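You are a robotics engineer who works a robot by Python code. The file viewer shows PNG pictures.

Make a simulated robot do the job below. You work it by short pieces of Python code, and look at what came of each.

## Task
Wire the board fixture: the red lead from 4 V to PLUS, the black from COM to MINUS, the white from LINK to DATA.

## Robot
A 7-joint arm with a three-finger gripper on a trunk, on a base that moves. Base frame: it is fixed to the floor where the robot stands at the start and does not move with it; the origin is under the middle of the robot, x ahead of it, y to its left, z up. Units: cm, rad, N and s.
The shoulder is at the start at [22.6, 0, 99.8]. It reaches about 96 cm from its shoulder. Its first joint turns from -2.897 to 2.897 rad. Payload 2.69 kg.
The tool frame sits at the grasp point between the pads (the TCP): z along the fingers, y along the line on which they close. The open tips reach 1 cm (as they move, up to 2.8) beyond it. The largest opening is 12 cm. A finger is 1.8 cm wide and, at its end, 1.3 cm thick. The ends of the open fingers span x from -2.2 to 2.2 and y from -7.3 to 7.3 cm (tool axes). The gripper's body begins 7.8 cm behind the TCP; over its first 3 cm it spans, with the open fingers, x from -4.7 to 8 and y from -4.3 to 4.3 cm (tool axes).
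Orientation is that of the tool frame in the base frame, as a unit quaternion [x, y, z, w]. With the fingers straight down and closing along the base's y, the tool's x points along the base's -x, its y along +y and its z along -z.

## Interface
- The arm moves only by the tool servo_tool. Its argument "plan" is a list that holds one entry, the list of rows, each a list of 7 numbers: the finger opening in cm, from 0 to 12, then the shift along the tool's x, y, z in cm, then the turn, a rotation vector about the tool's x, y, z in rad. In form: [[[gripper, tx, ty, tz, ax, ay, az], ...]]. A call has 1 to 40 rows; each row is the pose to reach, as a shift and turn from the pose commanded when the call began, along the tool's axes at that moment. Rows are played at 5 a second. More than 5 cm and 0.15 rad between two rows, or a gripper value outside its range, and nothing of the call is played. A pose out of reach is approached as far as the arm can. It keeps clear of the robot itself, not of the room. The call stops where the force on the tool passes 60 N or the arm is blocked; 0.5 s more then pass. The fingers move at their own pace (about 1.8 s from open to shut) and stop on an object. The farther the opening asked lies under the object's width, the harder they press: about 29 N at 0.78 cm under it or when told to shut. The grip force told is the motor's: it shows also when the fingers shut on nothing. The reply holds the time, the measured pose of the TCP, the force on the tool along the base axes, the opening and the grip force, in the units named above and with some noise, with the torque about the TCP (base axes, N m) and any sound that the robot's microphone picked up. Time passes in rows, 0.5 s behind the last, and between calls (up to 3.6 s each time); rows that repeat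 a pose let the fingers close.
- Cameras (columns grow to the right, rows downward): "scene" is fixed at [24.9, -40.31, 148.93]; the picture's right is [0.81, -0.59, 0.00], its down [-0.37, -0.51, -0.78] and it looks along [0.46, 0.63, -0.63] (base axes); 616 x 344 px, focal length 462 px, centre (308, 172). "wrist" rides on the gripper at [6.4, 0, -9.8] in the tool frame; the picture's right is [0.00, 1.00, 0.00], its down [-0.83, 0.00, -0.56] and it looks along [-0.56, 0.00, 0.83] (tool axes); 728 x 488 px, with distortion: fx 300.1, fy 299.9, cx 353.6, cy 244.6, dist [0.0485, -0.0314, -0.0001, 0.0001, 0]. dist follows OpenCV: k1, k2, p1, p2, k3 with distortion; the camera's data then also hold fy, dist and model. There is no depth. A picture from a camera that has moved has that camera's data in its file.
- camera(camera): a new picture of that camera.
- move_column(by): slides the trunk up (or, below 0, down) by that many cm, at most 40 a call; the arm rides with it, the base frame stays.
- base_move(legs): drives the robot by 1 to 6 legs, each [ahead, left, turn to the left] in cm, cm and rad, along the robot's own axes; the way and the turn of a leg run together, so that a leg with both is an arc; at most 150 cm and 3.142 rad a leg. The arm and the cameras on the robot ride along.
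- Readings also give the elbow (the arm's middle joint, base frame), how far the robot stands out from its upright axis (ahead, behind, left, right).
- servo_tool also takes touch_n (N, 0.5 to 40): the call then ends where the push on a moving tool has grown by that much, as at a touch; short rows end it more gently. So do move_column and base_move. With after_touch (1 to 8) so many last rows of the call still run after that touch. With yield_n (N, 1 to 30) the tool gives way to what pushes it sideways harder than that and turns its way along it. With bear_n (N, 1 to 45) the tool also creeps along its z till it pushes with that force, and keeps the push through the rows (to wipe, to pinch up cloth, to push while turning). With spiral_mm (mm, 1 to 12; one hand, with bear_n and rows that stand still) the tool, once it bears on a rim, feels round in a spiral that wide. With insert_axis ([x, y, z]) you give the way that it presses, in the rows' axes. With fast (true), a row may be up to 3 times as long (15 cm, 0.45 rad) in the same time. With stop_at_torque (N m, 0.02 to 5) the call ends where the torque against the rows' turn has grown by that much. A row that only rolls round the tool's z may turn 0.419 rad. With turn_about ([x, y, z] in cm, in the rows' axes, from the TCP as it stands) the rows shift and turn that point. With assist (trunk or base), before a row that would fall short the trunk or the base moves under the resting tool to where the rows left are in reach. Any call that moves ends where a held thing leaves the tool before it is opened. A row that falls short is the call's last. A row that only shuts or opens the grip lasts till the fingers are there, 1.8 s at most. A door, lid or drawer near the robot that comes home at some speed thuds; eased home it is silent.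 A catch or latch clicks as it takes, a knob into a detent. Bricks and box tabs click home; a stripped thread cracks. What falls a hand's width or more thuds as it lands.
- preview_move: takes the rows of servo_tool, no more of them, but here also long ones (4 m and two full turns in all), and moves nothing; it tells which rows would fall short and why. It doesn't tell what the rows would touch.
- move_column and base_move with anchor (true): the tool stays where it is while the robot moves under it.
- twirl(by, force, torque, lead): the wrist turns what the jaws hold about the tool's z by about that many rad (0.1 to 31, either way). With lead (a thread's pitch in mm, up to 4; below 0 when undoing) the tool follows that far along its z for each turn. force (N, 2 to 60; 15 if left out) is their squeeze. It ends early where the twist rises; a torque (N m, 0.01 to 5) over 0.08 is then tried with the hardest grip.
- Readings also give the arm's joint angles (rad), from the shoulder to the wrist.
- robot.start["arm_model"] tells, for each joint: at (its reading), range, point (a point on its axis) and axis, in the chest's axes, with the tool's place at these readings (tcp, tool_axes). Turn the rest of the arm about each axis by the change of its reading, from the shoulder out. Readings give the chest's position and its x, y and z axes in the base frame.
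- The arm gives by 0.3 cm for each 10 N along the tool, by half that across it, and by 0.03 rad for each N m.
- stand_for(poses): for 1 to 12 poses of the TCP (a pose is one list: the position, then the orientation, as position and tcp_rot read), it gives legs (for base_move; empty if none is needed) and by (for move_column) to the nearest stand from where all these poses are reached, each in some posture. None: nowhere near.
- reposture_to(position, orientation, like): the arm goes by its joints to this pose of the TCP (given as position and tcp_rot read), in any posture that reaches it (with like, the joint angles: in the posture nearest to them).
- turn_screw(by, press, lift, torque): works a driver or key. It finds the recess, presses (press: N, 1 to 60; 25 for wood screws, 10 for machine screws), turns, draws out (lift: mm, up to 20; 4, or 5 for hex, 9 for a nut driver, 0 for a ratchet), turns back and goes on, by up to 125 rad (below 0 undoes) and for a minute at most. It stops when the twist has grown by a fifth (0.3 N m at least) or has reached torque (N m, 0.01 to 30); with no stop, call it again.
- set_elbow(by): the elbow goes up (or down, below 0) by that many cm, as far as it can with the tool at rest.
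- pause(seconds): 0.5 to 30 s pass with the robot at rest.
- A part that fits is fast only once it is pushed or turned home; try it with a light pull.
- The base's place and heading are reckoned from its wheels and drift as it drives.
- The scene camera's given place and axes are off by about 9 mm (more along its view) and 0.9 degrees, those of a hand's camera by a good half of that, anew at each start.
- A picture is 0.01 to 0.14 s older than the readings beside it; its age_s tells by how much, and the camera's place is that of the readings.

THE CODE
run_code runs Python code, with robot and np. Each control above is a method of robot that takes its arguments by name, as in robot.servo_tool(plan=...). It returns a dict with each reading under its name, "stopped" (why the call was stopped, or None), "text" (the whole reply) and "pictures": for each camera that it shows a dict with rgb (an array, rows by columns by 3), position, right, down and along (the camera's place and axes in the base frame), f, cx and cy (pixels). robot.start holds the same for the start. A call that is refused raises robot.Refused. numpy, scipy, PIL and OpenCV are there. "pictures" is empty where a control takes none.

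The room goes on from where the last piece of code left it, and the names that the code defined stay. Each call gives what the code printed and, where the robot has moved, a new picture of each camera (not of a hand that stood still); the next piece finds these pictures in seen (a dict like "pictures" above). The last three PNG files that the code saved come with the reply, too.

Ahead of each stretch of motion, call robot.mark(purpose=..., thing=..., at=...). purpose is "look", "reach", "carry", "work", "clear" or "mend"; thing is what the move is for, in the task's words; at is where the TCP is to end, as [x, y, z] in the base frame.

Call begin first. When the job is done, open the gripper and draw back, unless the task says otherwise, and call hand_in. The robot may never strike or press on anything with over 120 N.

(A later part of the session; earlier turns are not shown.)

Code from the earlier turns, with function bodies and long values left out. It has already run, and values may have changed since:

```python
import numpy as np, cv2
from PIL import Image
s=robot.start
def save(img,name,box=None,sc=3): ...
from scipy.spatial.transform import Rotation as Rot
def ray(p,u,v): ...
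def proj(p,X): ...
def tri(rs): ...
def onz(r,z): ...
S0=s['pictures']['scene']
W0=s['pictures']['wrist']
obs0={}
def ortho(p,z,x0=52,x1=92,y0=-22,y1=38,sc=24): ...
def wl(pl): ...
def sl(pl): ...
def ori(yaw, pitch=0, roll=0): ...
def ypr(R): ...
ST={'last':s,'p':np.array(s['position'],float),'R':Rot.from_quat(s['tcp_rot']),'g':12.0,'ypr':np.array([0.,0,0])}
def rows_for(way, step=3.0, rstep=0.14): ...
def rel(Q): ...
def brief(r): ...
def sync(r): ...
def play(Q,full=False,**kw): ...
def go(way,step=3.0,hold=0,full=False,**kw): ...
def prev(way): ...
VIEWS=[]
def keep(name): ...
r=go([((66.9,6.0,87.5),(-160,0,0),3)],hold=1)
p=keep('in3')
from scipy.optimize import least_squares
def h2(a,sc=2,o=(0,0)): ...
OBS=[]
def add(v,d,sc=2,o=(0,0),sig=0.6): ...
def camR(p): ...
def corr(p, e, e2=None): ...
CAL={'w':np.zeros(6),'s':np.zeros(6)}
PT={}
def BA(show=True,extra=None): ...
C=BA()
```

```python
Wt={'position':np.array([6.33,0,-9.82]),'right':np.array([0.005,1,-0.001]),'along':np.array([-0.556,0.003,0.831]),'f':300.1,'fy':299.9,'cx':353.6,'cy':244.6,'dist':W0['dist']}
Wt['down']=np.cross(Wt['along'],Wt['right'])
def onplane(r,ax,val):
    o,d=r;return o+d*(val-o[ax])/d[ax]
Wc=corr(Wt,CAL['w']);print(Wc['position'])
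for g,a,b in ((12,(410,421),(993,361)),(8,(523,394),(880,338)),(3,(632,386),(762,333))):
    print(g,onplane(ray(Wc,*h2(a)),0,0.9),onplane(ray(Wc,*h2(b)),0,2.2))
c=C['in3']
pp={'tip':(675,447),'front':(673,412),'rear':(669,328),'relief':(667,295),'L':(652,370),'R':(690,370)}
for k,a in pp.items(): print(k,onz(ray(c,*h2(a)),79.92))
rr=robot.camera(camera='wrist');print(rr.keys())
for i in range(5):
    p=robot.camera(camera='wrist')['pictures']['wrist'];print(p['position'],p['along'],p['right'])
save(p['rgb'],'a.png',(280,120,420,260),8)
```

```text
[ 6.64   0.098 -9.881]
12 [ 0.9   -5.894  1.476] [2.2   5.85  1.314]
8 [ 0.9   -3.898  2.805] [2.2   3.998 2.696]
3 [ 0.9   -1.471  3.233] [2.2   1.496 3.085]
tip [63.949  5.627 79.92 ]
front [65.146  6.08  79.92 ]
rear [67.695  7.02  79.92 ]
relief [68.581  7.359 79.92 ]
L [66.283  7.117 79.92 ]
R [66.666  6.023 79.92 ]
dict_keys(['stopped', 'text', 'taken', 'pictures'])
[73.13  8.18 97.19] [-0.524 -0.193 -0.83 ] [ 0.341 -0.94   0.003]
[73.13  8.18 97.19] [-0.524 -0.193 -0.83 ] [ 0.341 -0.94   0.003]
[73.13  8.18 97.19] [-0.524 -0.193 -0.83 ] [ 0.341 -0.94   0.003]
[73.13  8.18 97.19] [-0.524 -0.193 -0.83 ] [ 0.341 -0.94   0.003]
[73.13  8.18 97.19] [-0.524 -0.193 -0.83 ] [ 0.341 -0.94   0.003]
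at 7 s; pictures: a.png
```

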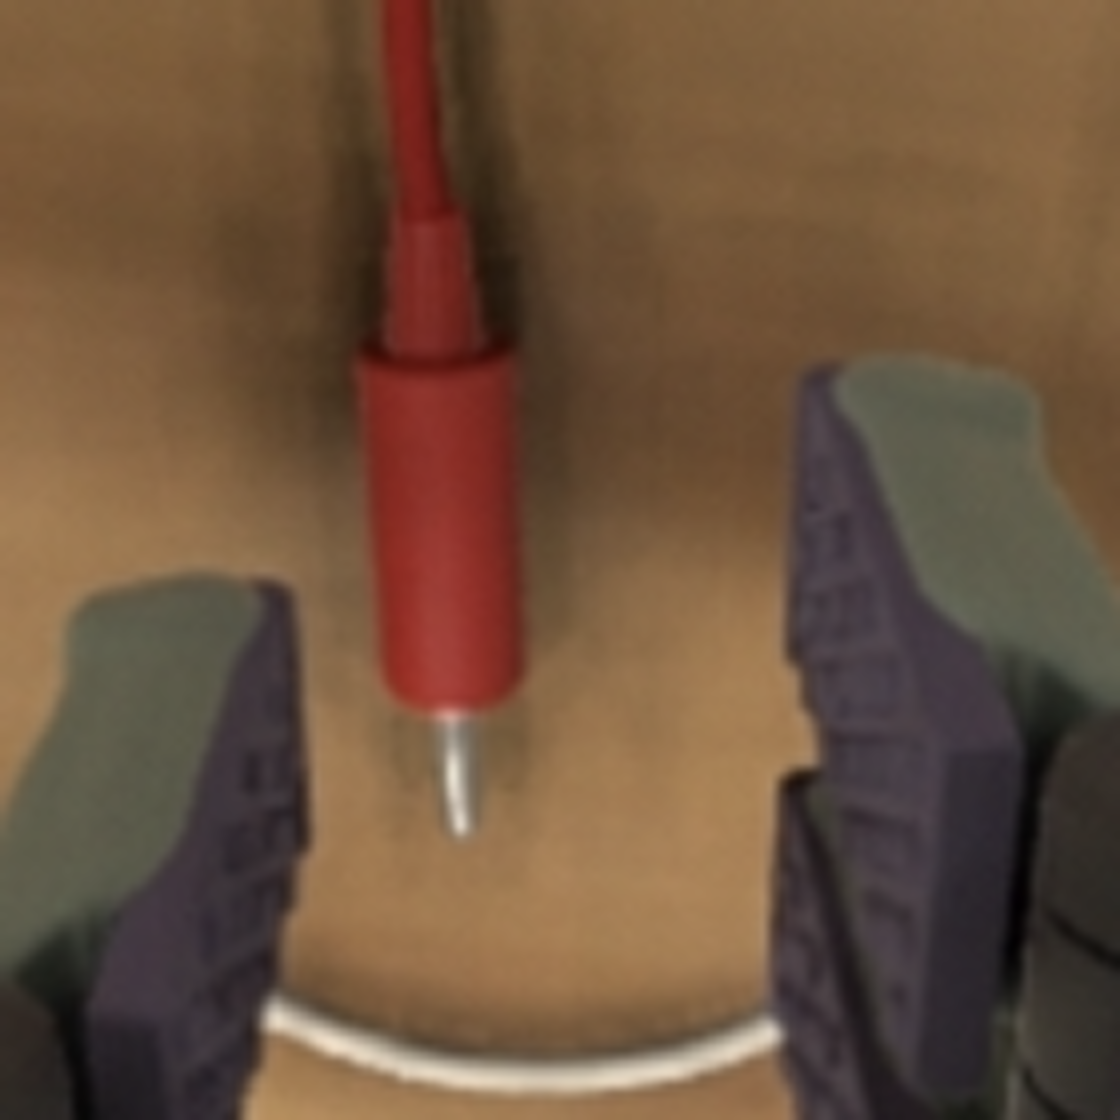

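```python
V={v['name']:v['p'] for v in VIEWS}
save(V['in2']['rgb'],'a.png',(325,125,425,195),12)
save(V['in2']['rgb'],'b.png',(250,0,530,120),5)
Image.fromarray(ortho(C['in2'],79.92,62,72,2,10,120)).save('c.png')
```

```text
at 7 s; pictures: a.png, b.png, c.png
```

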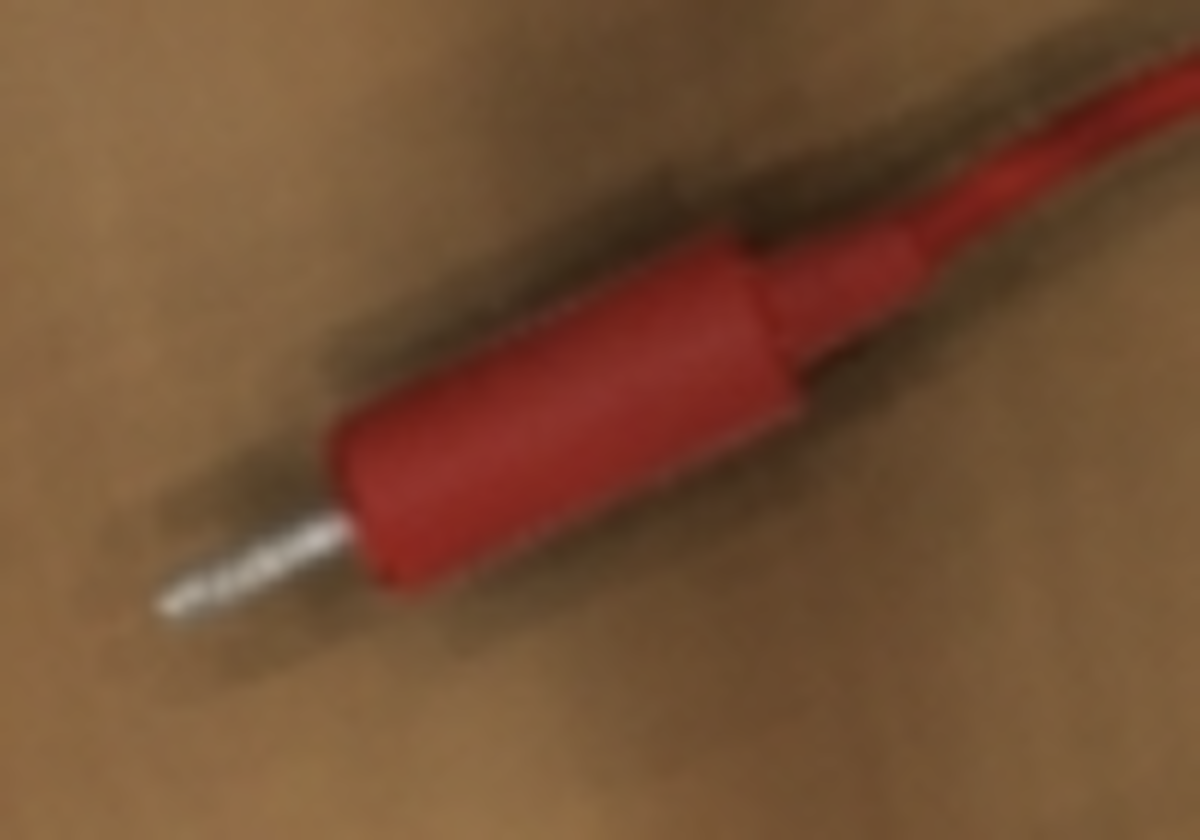

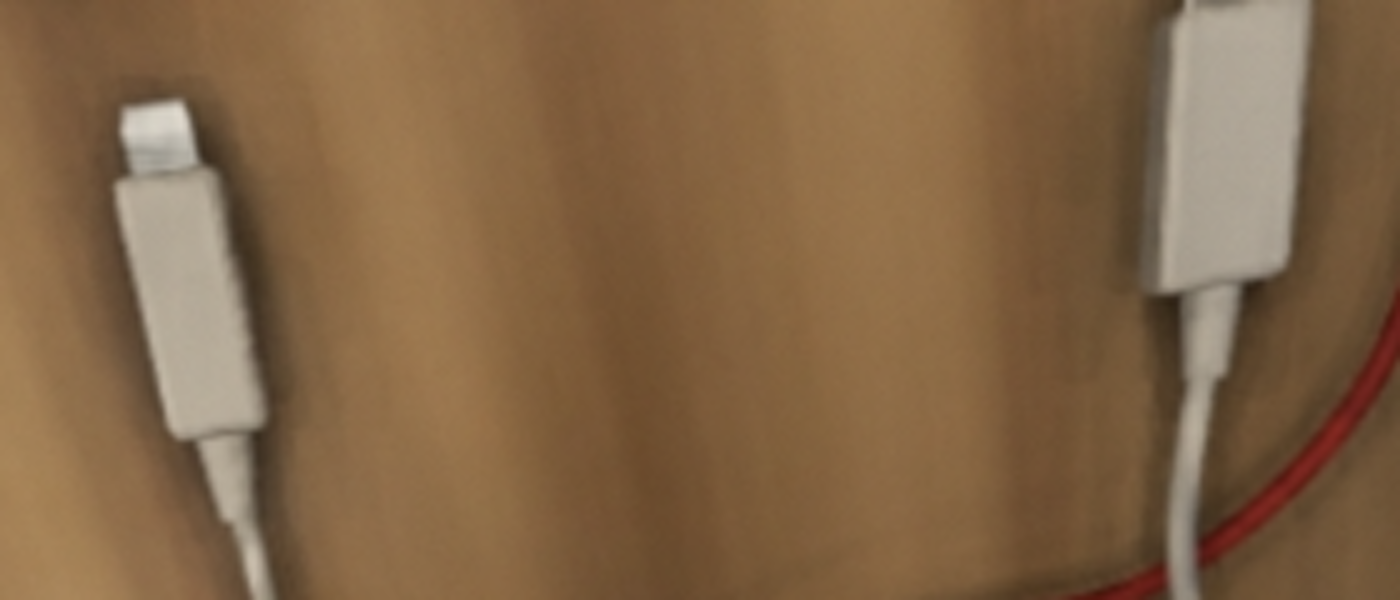

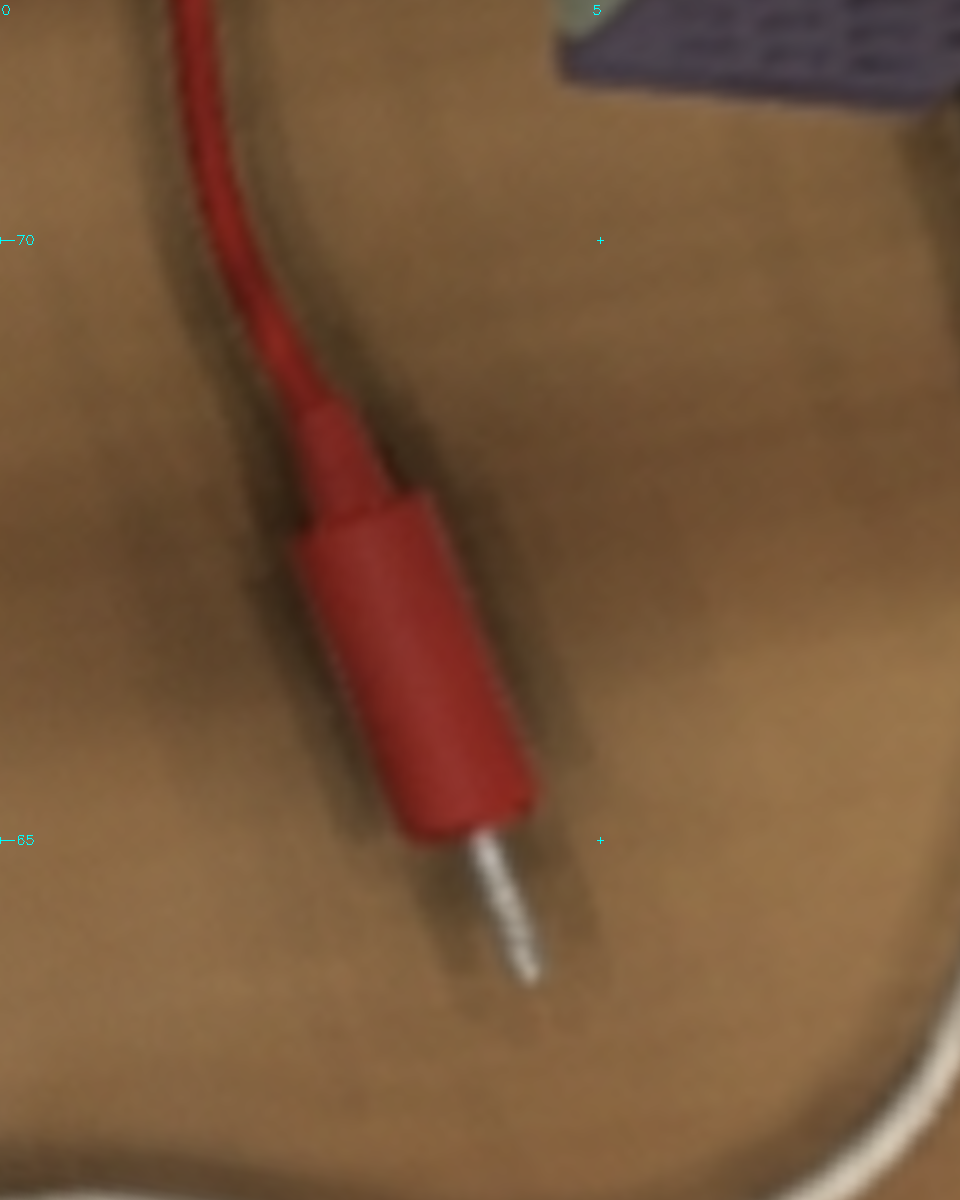

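```python
Wt['position']=np.array([6.33,-0.06,-9.82])
def tcp_of(p):
    R=camR(p)*camR(Wt).inv()
    return np.array(p['position'])-R.apply(Wt['position']),R
for v in VIEWS:
    t,R=tcp_of(v['p']);print(v['name'],t-np.array(v['r']['position']),ypr(R))
t,R=tcp_of(VIEWS[-1]['p']);off=ST['p']-t;print('cmd-pic',off)
tg=np.array([67.31,6.85,0])+np.array([-0.17,0,0])
robot.mark(purpose='reach',thing='red lead',at=[tg[0],tg[1],82.6])
r=go([((tg[0],tg[1],84.2),(-160,0,0),2.6)],step=1.5)
r=go([((tg[0],tg[1],81.9),(-160,0,0),2.6)],step=0.25,touch_n=2.5)
p=keep('g1');save(p['rgb'],'a.png',(260,100,440,320),5)
print(tcp_of(p)[0])
```

```text
start [0.193 0.003 0.042] [ 0.046  0.017 -0.072]
in1 [0.16  0.003 0.01 ] [-25.035  -0.274   0.307]
in2 [0.177 0.016 0.049] [-95.119  -0.105   0.117]
in3 [ 0.183  0.007 -0.124] [-160.32     0.144    0.102]
cmd-pic [-0.273  0.033  0.114]
t 7.8 pos [67.02, 6.77, 84.19] ypr [-160.303    0.02     0.113] F [-0.2, 0.1, 0.0] T [-0.02, -0.02, 0.0] gap 2.58 gf 0.0 stopped None
t: 9.8
position: [67.23, 6.84, 82.85]
tcp_rot: [0.985, 0.172, 0.0, -0.001]
force: [0.3, 0.7, -0.6]
ft_torque: [0.03, 0.04, 0.02]
finger_gap: 2.58
gripper_force: 0.1
joint angles: [-1.14, 1.614, 1.436, 1.977, -1.665, -1.677, 1.951]
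elbow: [40.52, 31.2, 102.1]
joints allow a turn about the tool's z of: [1.047, -5.061]
trunk travel left (down, up): [-57.6, 3.7]
robot x, y, heading: [-0.15, -0.3, -0.0]
stands out: [75.7, 30.6, 37.9, 30.6]
chest position: [12.65, 0.01, 100.07]
chest axes: [[1.0, 0.0, 0.0001], [0.0, 1.0, 0.0], [-0.0001, 0.0, 1.0]]
stopped in row 8: the force on the tool changed by as much as was asked; the commanded pose now lies on the row's line, as far along as the tool got
[67.332  6.894 82.851]
at 10 s; pictures: scene, wrist, a.png
```

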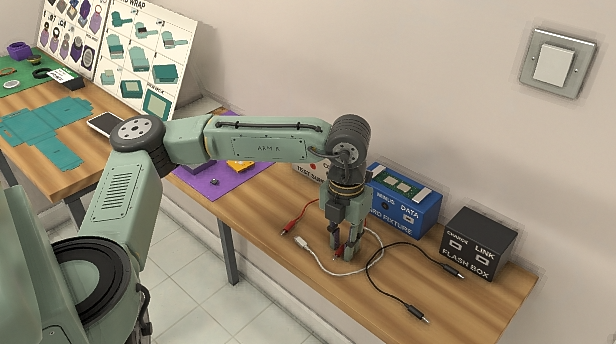

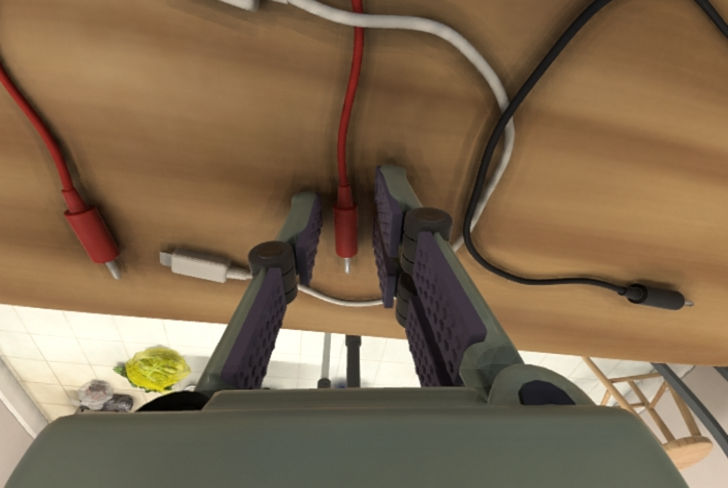

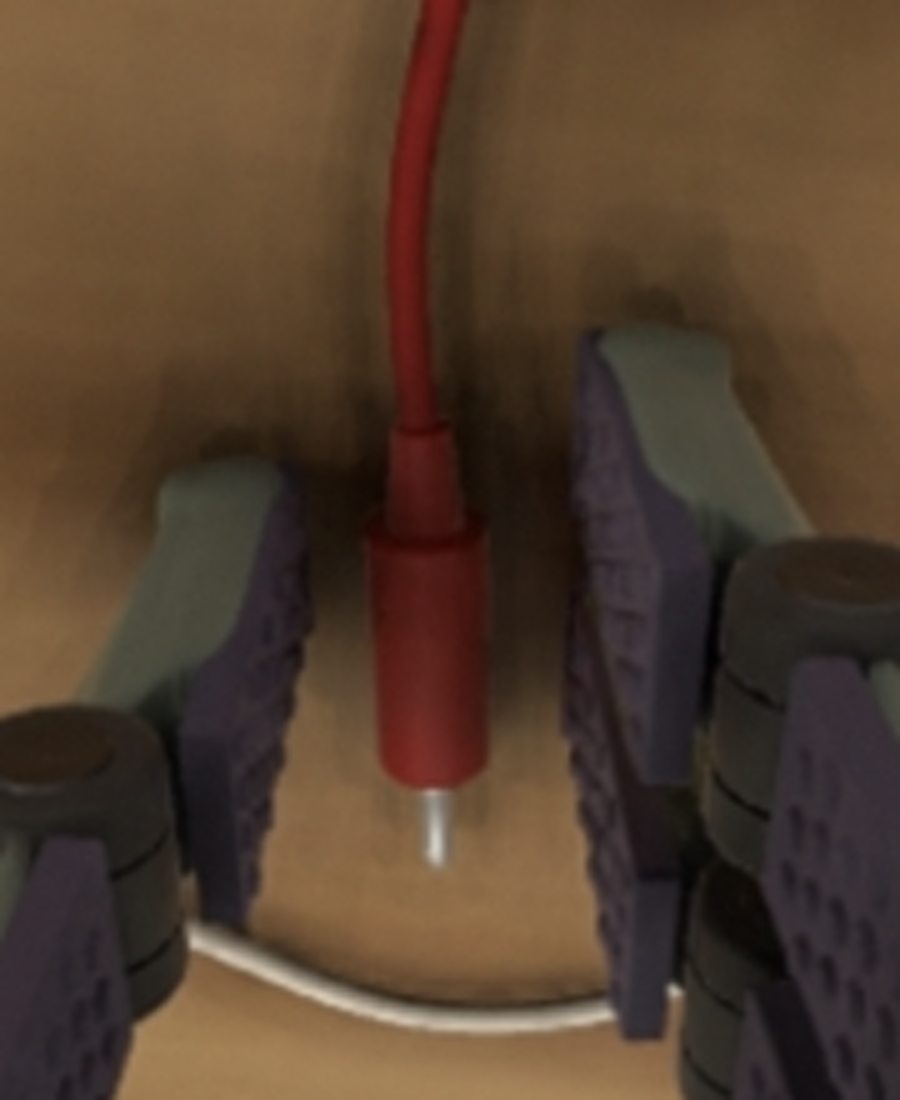

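```python
add('g1',{'rB tip':(436,866)},5,(260,100))
add('g1',{'rA tip':(118,278),'wA tip':(160,258),'kB tip':(692,304)},1,sig=0.8)
FING=[(12,(410,421),(993,361),1.0),(3,(632,386),(762,333),2.78)]
def extra(P,x):
    r=[(P[n][2]-80.6)/0.08 for n in ('rA tip','rB tip','kA tip','kB tip')]+[(P[n][2]-80.0)/0.15 for n in ('fixBL','fixBR','flBL','supBL','supBR')]
    Wc=corr(Wt,x[:6])
    for g,a,b,z in FING:
        r+=list((proj(Wc,[0.9,-g/2,z])-h2(a))/[2.5,2.5])+list((proj(Wc,[2.2,g/2,z])-h2(b))/[2.5,2.5])
    return r
C=BA(extra=extra)
Wc=corr(Wt,CAL['w']);print(Wc['position'])
for g,a,b,z in FING: print(g,onplane(ray(Wc,*h2(a)),0,0.9),onplane(ray(Wc,*h2(b)),0,2.2))
for k,a in {'tip':(436,866),'rear':(427,530),'relief':(423,427)}.items(): print(k,onplane(ray(Wc,*h2(a,5,(260,100))),2,2.22))
```

```text
wrist [ 0.117  0.078 -0.834] [0.266 0.637 0.546] +- [0.055 0.057 0.08 ] [0.126 0.137 0.217]
scene [ 0.346 -0.793  0.36 ] [ 0.256 -0.231  0.422]
rms 0.3933124863016533 [(('scene', 'wB tip'), np.float64(1.4)), (('in1', 'fixBR'), np.float64(0.9)), (('scene', 'wA tip'), np.float64(0.9)), (('in1', 'rB tip'), np.float64(0.8)), (('g1', 'wA tip'), np.float64(0.7))]
12V [74.378 32.246 84.425] [0.198 0.163 0.179]
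4V [75.261 27.753 84.415] [0.199 0.146 0.186]
CHARGE [82.422 -7.69  84.44 ] [0.125 0.124 0.088]
COM [76.263 22.888 84.425] [0.208 0.125 0.194]
DATA [80.363  2.433 84.442] [0.111 0.101 0.1  ]
LINK [ 83.398 -13.024  84.573] [0.14  0.146 0.098]
MINUS [79.255  8.038 84.435] [0.113 0.089 0.116]
PLUS [78.226 13.211 84.428] [0.119 0.083 0.132]
fixBL [77.98  16.142 80.002] [0.152 0.111 0.117]
fixBR [81.025 -0.336 80.277] [0.113 0.107 0.107]
fixTR [81.117 -0.316 87.572] [0.116 0.114 0.092]
flBL [82.071 -5.023 80.095] [0.119 0.116 0.09 ]
kA tip [ 80.661 -12.078  80.582] [0.136 0.121 0.067]
kB tip [ 68.44  -14.73   80.524] [0.101 0.114 0.061]
rA tip [59.573 17.187 80.545] [0.063 0.053 0.057]
rB tip [63.942  5.681 80.587] [0.041 0.04  0.053]
supBL [74.199 34.686 79.952] [0.176 0.141 0.126]
supBR [77.087 20.228 80.054] [0.161 0.116 0.124]
supTL [74.499 34.919 87.914] [0.283 0.196 0.242]
supTR [76.985 20.267 88.275] [0.194 0.116 0.163]
wA tip [61.539 15.168 80.353] [0.056 0.046 0.066]
wB tip [73.902 15.862 80.556] [0.183 0.086 0.223]
[  6.729   0.054 -10.557]
12 [ 0.9   -5.987  0.916] [2.2   5.942 0.877]
3 [ 0.9   -1.52   2.718] [2.2   1.489 2.643]
tip [-3.573 -0.089  2.22 ]
rear [ 0.467 -0.135  2.22 ]
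relief [ 1.49  -0.158  2.22 ]
at 10 s; pictures: none, as the robot has not moved
```

```python
p0=ST['p'].copy();a0=ST['ypr'].copy()
q=np.r_[p0+ST['R'].apply([0,-0.08,-0.05]),a0,0.0]
r=play(np.array([q,q,q,q,q]))
p=keep('g1c');save(p['rgb'],'a.png',(280,140,420,300),7)
```

```text
t 11.7 pos [67.2, 6.84, 82.74] ypr [-160.19   -0.      0.  ] F [-0.4, -0.5, 1.0] T [0.01, 0.01, -0.03] gap 1.18 gf 29.1 stopped None
at 12 s; pictures: scene, wrist, a.png
```

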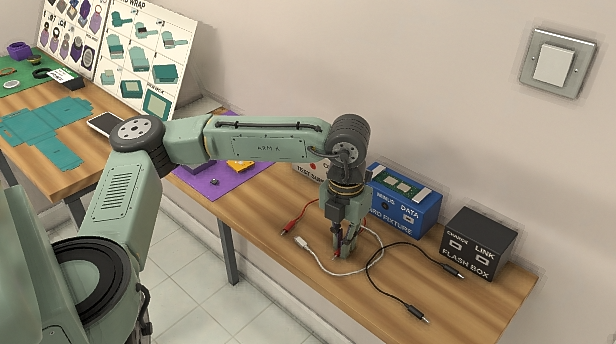

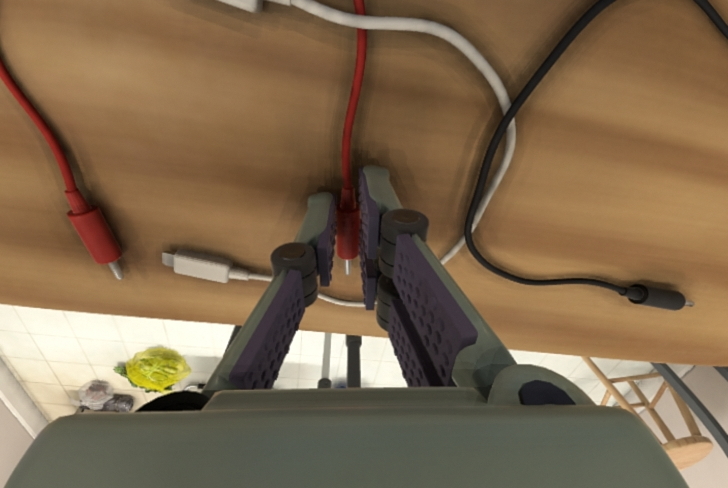

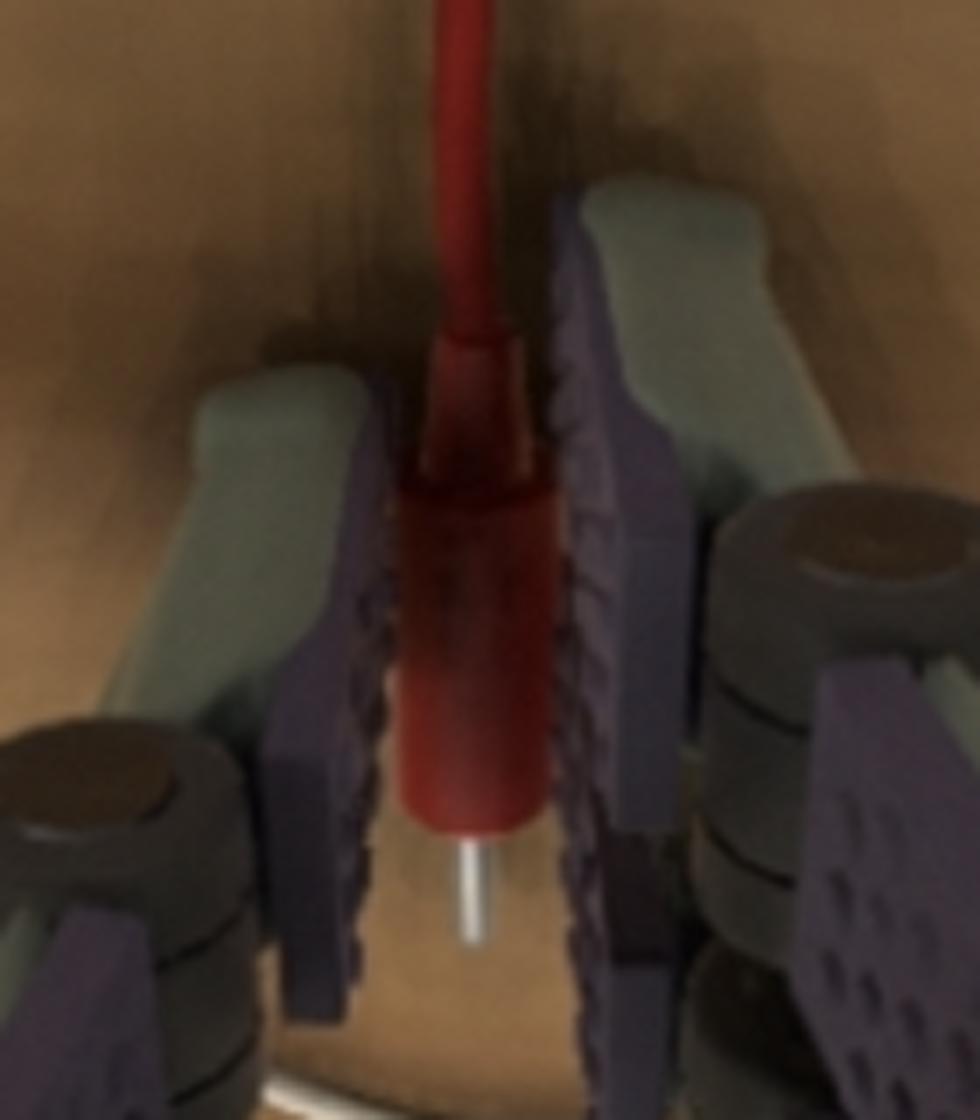

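```python
print(tcp_of(p)[0],ST['p'])
robot.mark(purpose='carry',thing='red lead',at=[70.3,26.7,86.6])
r=go([((66.8,8,87),(-155,0,0),0),((65.5,19,91),(-85,0,0),0)],step=2.5)
p=keep('c1');save(p['rgb'],'a.png',None,2)
save(robot.camera(camera='scene')['pictures']['scene']['rgb'],'b.png',(240,110,480,300),5)
```

```text
[67.383  6.876 82.903] [67.203  6.915 82.9  ]
t 15.0 pos [65.36, 18.97, 90.94] ypr [-84.894  -0.07    0.246] F [0.0, 0.5, 0.0] T [0.03, 0.0, -0.03] gap 1.18 gf 29.2 stopped None
at 15 s; pictures: scene, wrist, a.png, b.png
```

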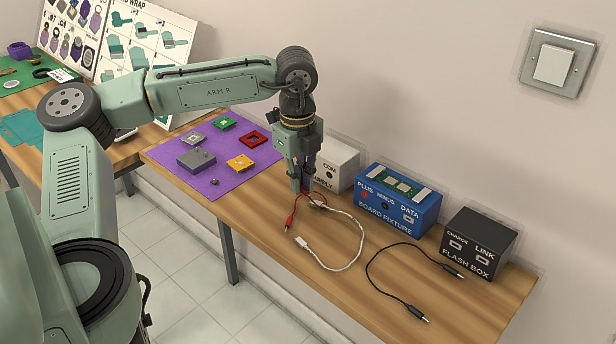

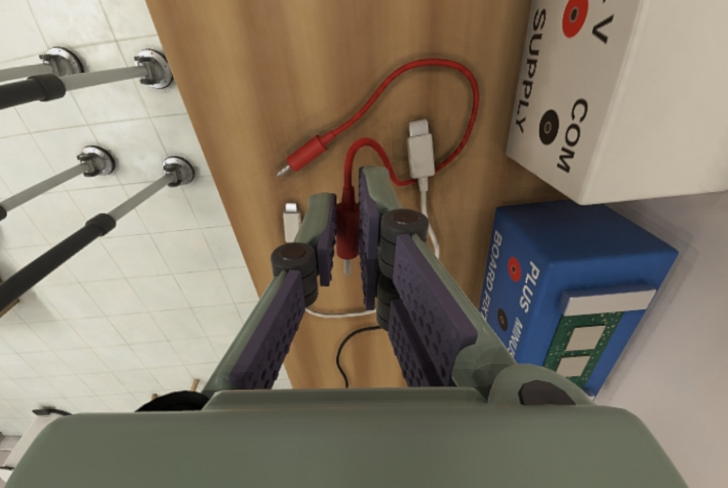

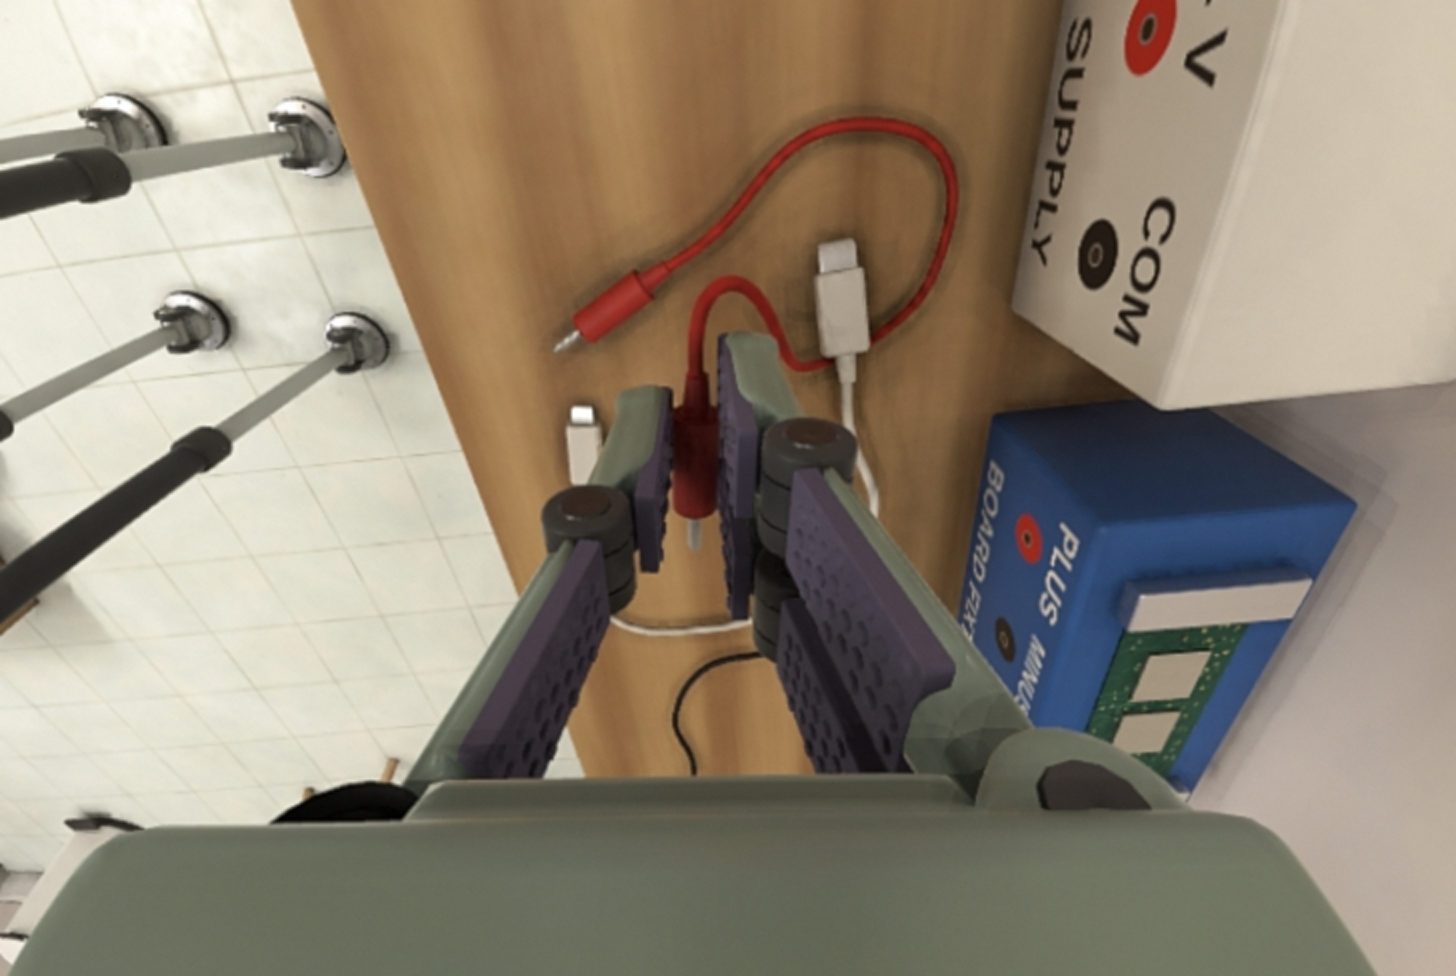

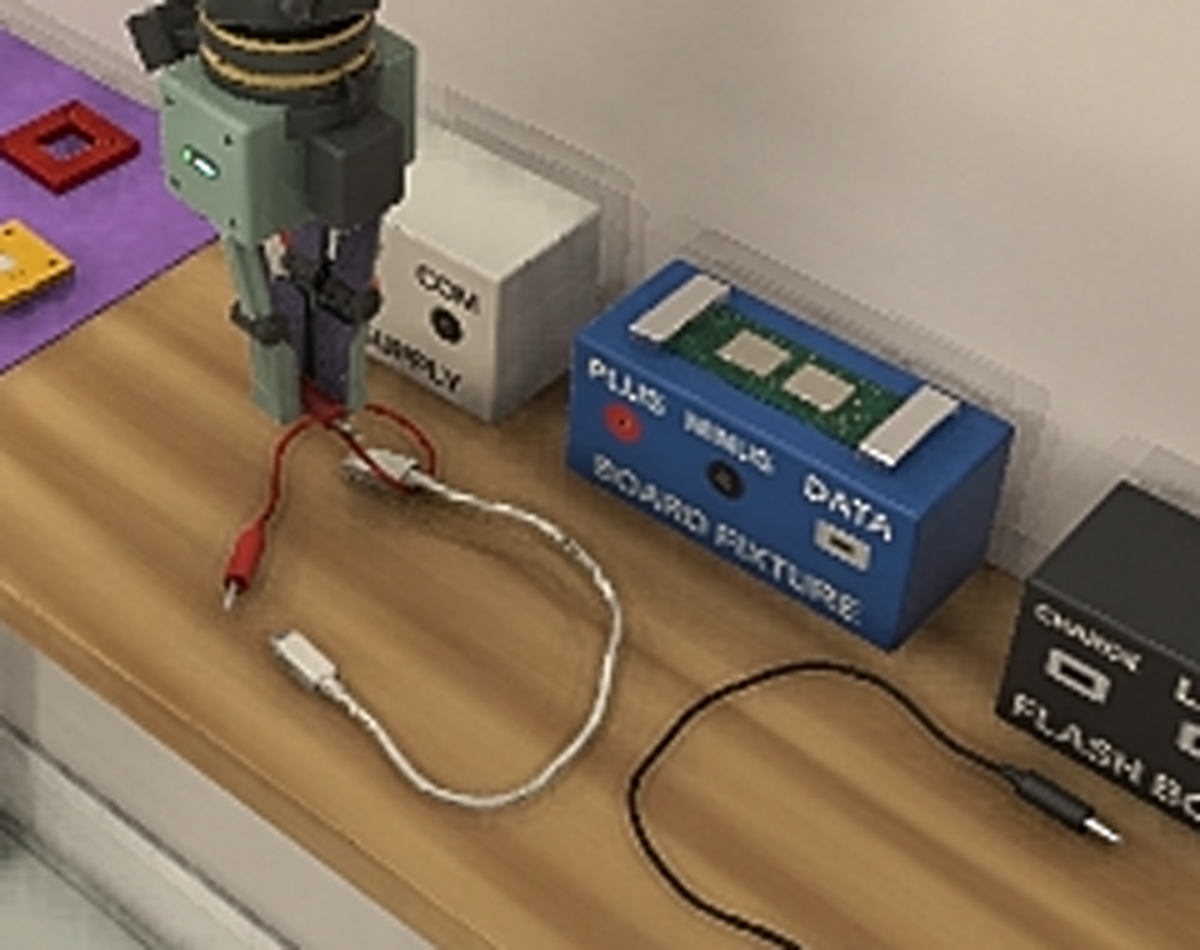

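```python
add('c1',{'4V':(1148,30),'COM':(1096,255),'PLUS':(1028,539),'MINUS':(1004,639),'supBR':(1014,309),'supTR':(1163,407),'fixBL':(995,414)})
r=go([((65.5,26.5,95),(-15,0,0),0)],step=2.0)
p=keep('c2');save(p['rgb'],'a.png',None,2)
save(robot.camera(camera='scene')['pictures']['scene']['rgb'],'b.png',(240,110,480,300),5)
```

```text
t 17.5 pos [65.31, 26.6, 94.86] ypr [-15.174   0.227   0.03 ] F [-1.5, 0.4, -1.1] T [0.02, 0.02, -0.01] gap 1.18 gf 28.1 stopped None
at 18 s; pictures: scene, wrist, a.png, b.png
```

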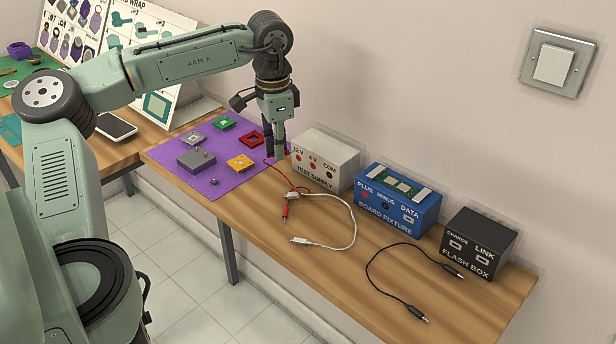

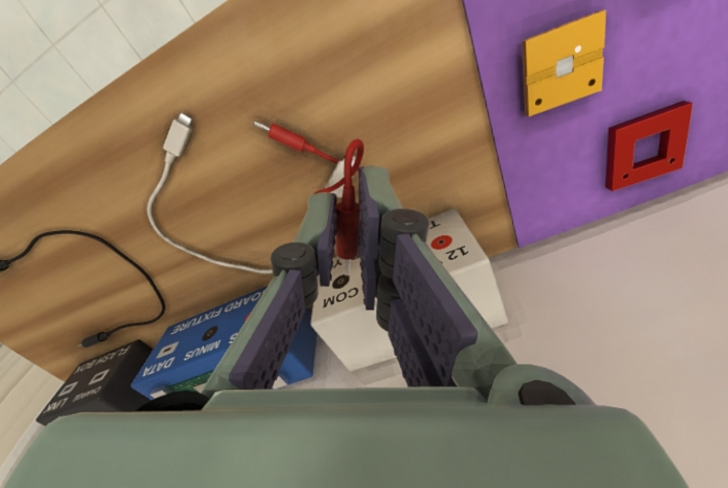

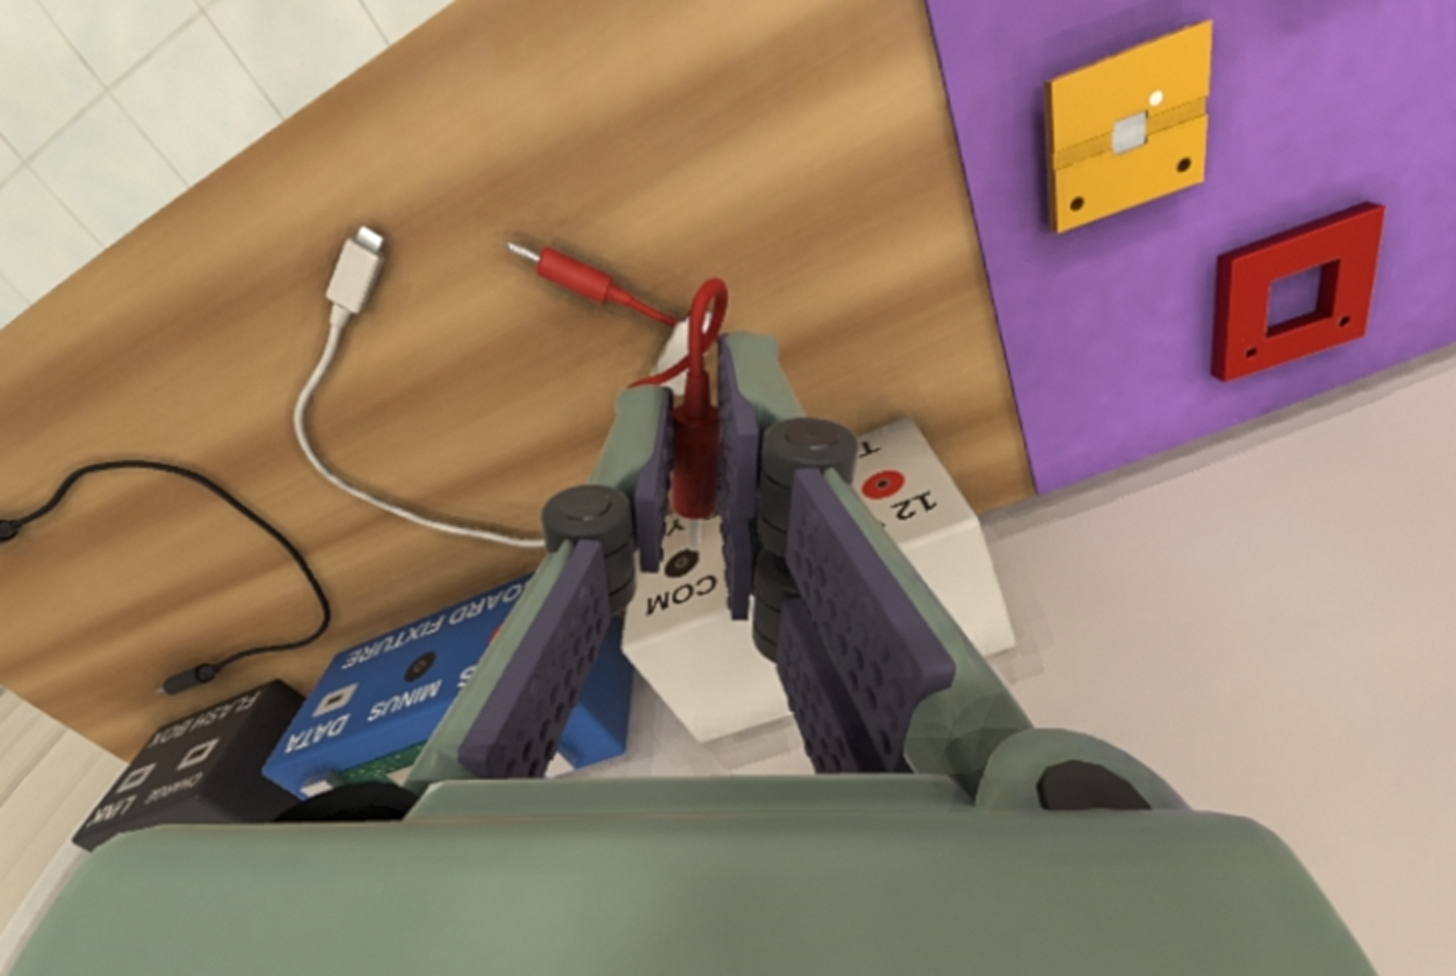

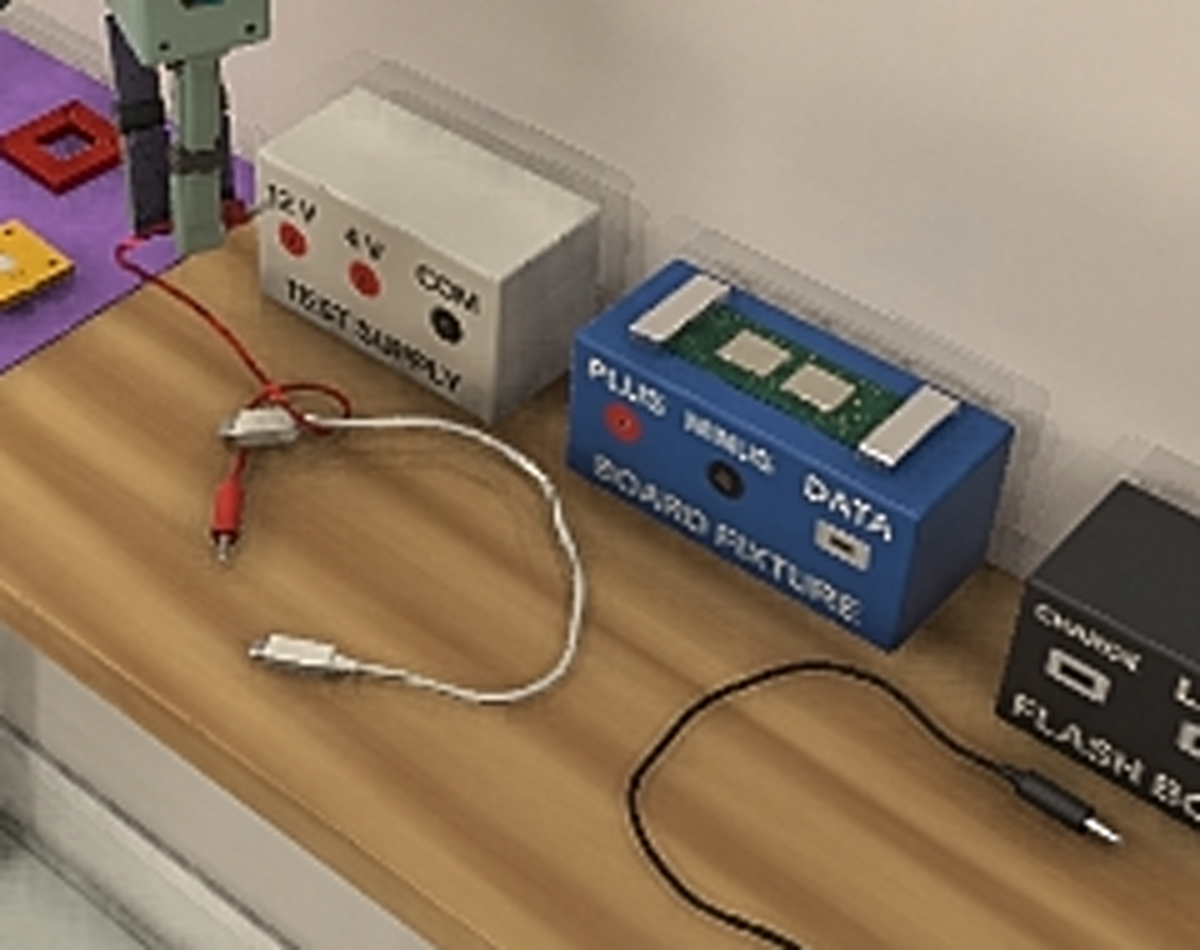

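```python
add('c2',{'12V':(883,484),'COM':(682,562),'MINUS':(420,666),'DATA':(335,700),'CHARGE':(198,753),'LINK':(134,777),'supBL':(908,419),'supTL':(978,518),'supTR':(621,650),'flBL':(281,681),'fixTR':(263,769)})
C=BA(extra=extra)
so=np.array([PT[k] for k in ('12V','4V','COM','PLUS','MINUS','DATA','CHARGE','LINK')])
k=np.polyfit(so[:,1],so[:,0],1);YAW=np.degrees(np.arctan(-k[0]));print('yaw',YAW,so[:,0]-np.polyval(k,so[:,1]))
Wc=corr(Wt,CAL['w'])
V={v['name']:v['p'] for v in VIEWS}
for k_,a in {'tip':(473,945),'rear':(478,478)}.items(): print(k_,onplane(ray(Wc,*h2(a,7,(280,140))),2,2.3))
for v in VIEWS: print(v['name'],tcp_of(v['p'])[0]-np.array(v['r']['position']))
```

```text
wrist [ 0.096  0.12  -0.796] [0.369 0.701 0.385] +- [0.045 0.053 0.069] [0.111 0.109 0.152]
scene [ 0.462 -0.778  0.529] [ 0.233 -0.335  0.326]
rms 0.4456294933583056 [(('scene', 'wB tip'), np.float64(1.4)), (('c2', 'flBL'), np.float64(1.0)), (('c2', 'supTR'), np.float64(1.0)), (('scene', 'wA tip'), np.float64(1.0)), (('in2', 'flBL'), np.float64(1.0))]
12V [74.403 32.366 84.267] [0.121 0.088 0.118]
4V [75.208 27.757 84.38 ] [0.094 0.071 0.108]
CHARGE [82.375 -7.597 84.438] [0.111 0.1   0.079]
COM [76.216 22.918 84.358] [0.102 0.065 0.124]
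DATA [80.32   2.493 84.434] [0.091 0.08  0.084]
LINK [ 83.381 -12.925  84.516] [0.124 0.121 0.082]
MINUS [79.221  8.076 84.393] [0.078 0.07  0.082]
PLUS [78.19  13.24  84.383] [0.076 0.064 0.087]
fixBL [77.781 16.121 80.058] [0.089 0.076 0.098]
fixBR [80.987 -0.269 80.263] [0.107 0.087 0.104]
fixTR [81.055 -0.248 87.549] [0.098 0.091 0.079]
flBL [82.096 -4.947 80.059] [0.109 0.094 0.081]
kA tip [ 80.65  -11.99   80.579] [0.126 0.101 0.067]
kB tip [ 68.475 -14.664  80.511] [0.084 0.105 0.061]
rA tip [59.531 17.159 80.55 ] [0.046 0.046 0.056]
rB tip [63.924  5.683 80.585] [0.039 0.038 0.053]
supBL [74.116 34.695 79.916] [0.119 0.093 0.111]
supBR [76.932 20.214 80.078] [0.089 0.071 0.105]
supTL [74.281 34.919 87.859] [0.206 0.118 0.204]
supTR [76.872 20.27  88.305] [0.099 0.07  0.099]
wA tip [61.497 15.15  80.357] [0.041 0.04  0.066]
wB tip [73.848 15.877 80.532] [0.179 0.074 0.224]
yaw 11.313321033093185 [ 0.055 -0.062 -0.022  0.016  0.013 -0.004  0.032 -0.028]
tip [-3.774 -0.07   2.3  ]
rear [ 0.285 -0.012  2.3  ]
start [0.193 0.003 0.042]
in1 [0.16  0.003 0.01 ]
in2 [0.177 0.016 0.049]
in3 [ 0.183  0.007 -0.124]
g1 [0.102 0.054 0.001]
g1c [0.183 0.036 0.163]
c1 [0.239 0.084 0.043]
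c2 [-0.003  0.034  0.254]
at 18 s; pictures: none, as the robot has not moved
```

```python
OFF=np.array([-0.18,-0.02,0.0])  # commanded minus picture-derived TCP
def pose_for(sock,tip,back,yaw=None,pitch=0,roll=0):
    yaw=YAW if yaw is None else yaw
    n=np.array([np.cos(np.radians(YAW)),np.sin(np.radians(YAW)),0])
    return np.array(sock)-back*n-ori(yaw,pitch,roll).apply(tip)+OFF
tip=np.array([-3.72,-0.06,2.25])
P1=pose_for(PT['4V'],tip,1.0);print(P1)
robot.mark(purpose='carry',thing='red lead',at=[float(x) for x in P1])
r=go([(pose_for(PT['4V'],tip,3.0)+[0,0,2],(YAW-2,0,0),0),(P1,(YAW,0,0),0)],step=1.5,hold=1)
p=keep('p1');save(p['rgb'],'a.png',(290,190,410,330),8)
save(robot.camera(camera='scene')['pictures']['scene']['rgb'],'b.png',(240,110,420,280),6)
print(tcp_of(p)[0],ST['p'])
```

```text
[70.388 26.87  86.63 ]
t 19.6 pos [70.3, 26.98, 86.55] ypr [11.136  0.022  0.228] F [-1.3, 0.3, 0.0] T [-0.02, 0.01, 0.01] gap 1.18 gf 28.4 stopped None
[70.392 26.98  86.638] [70.388 26.87  86.63 ]
at 20 s; pictures: scene, wrist, a.png, b.png
```

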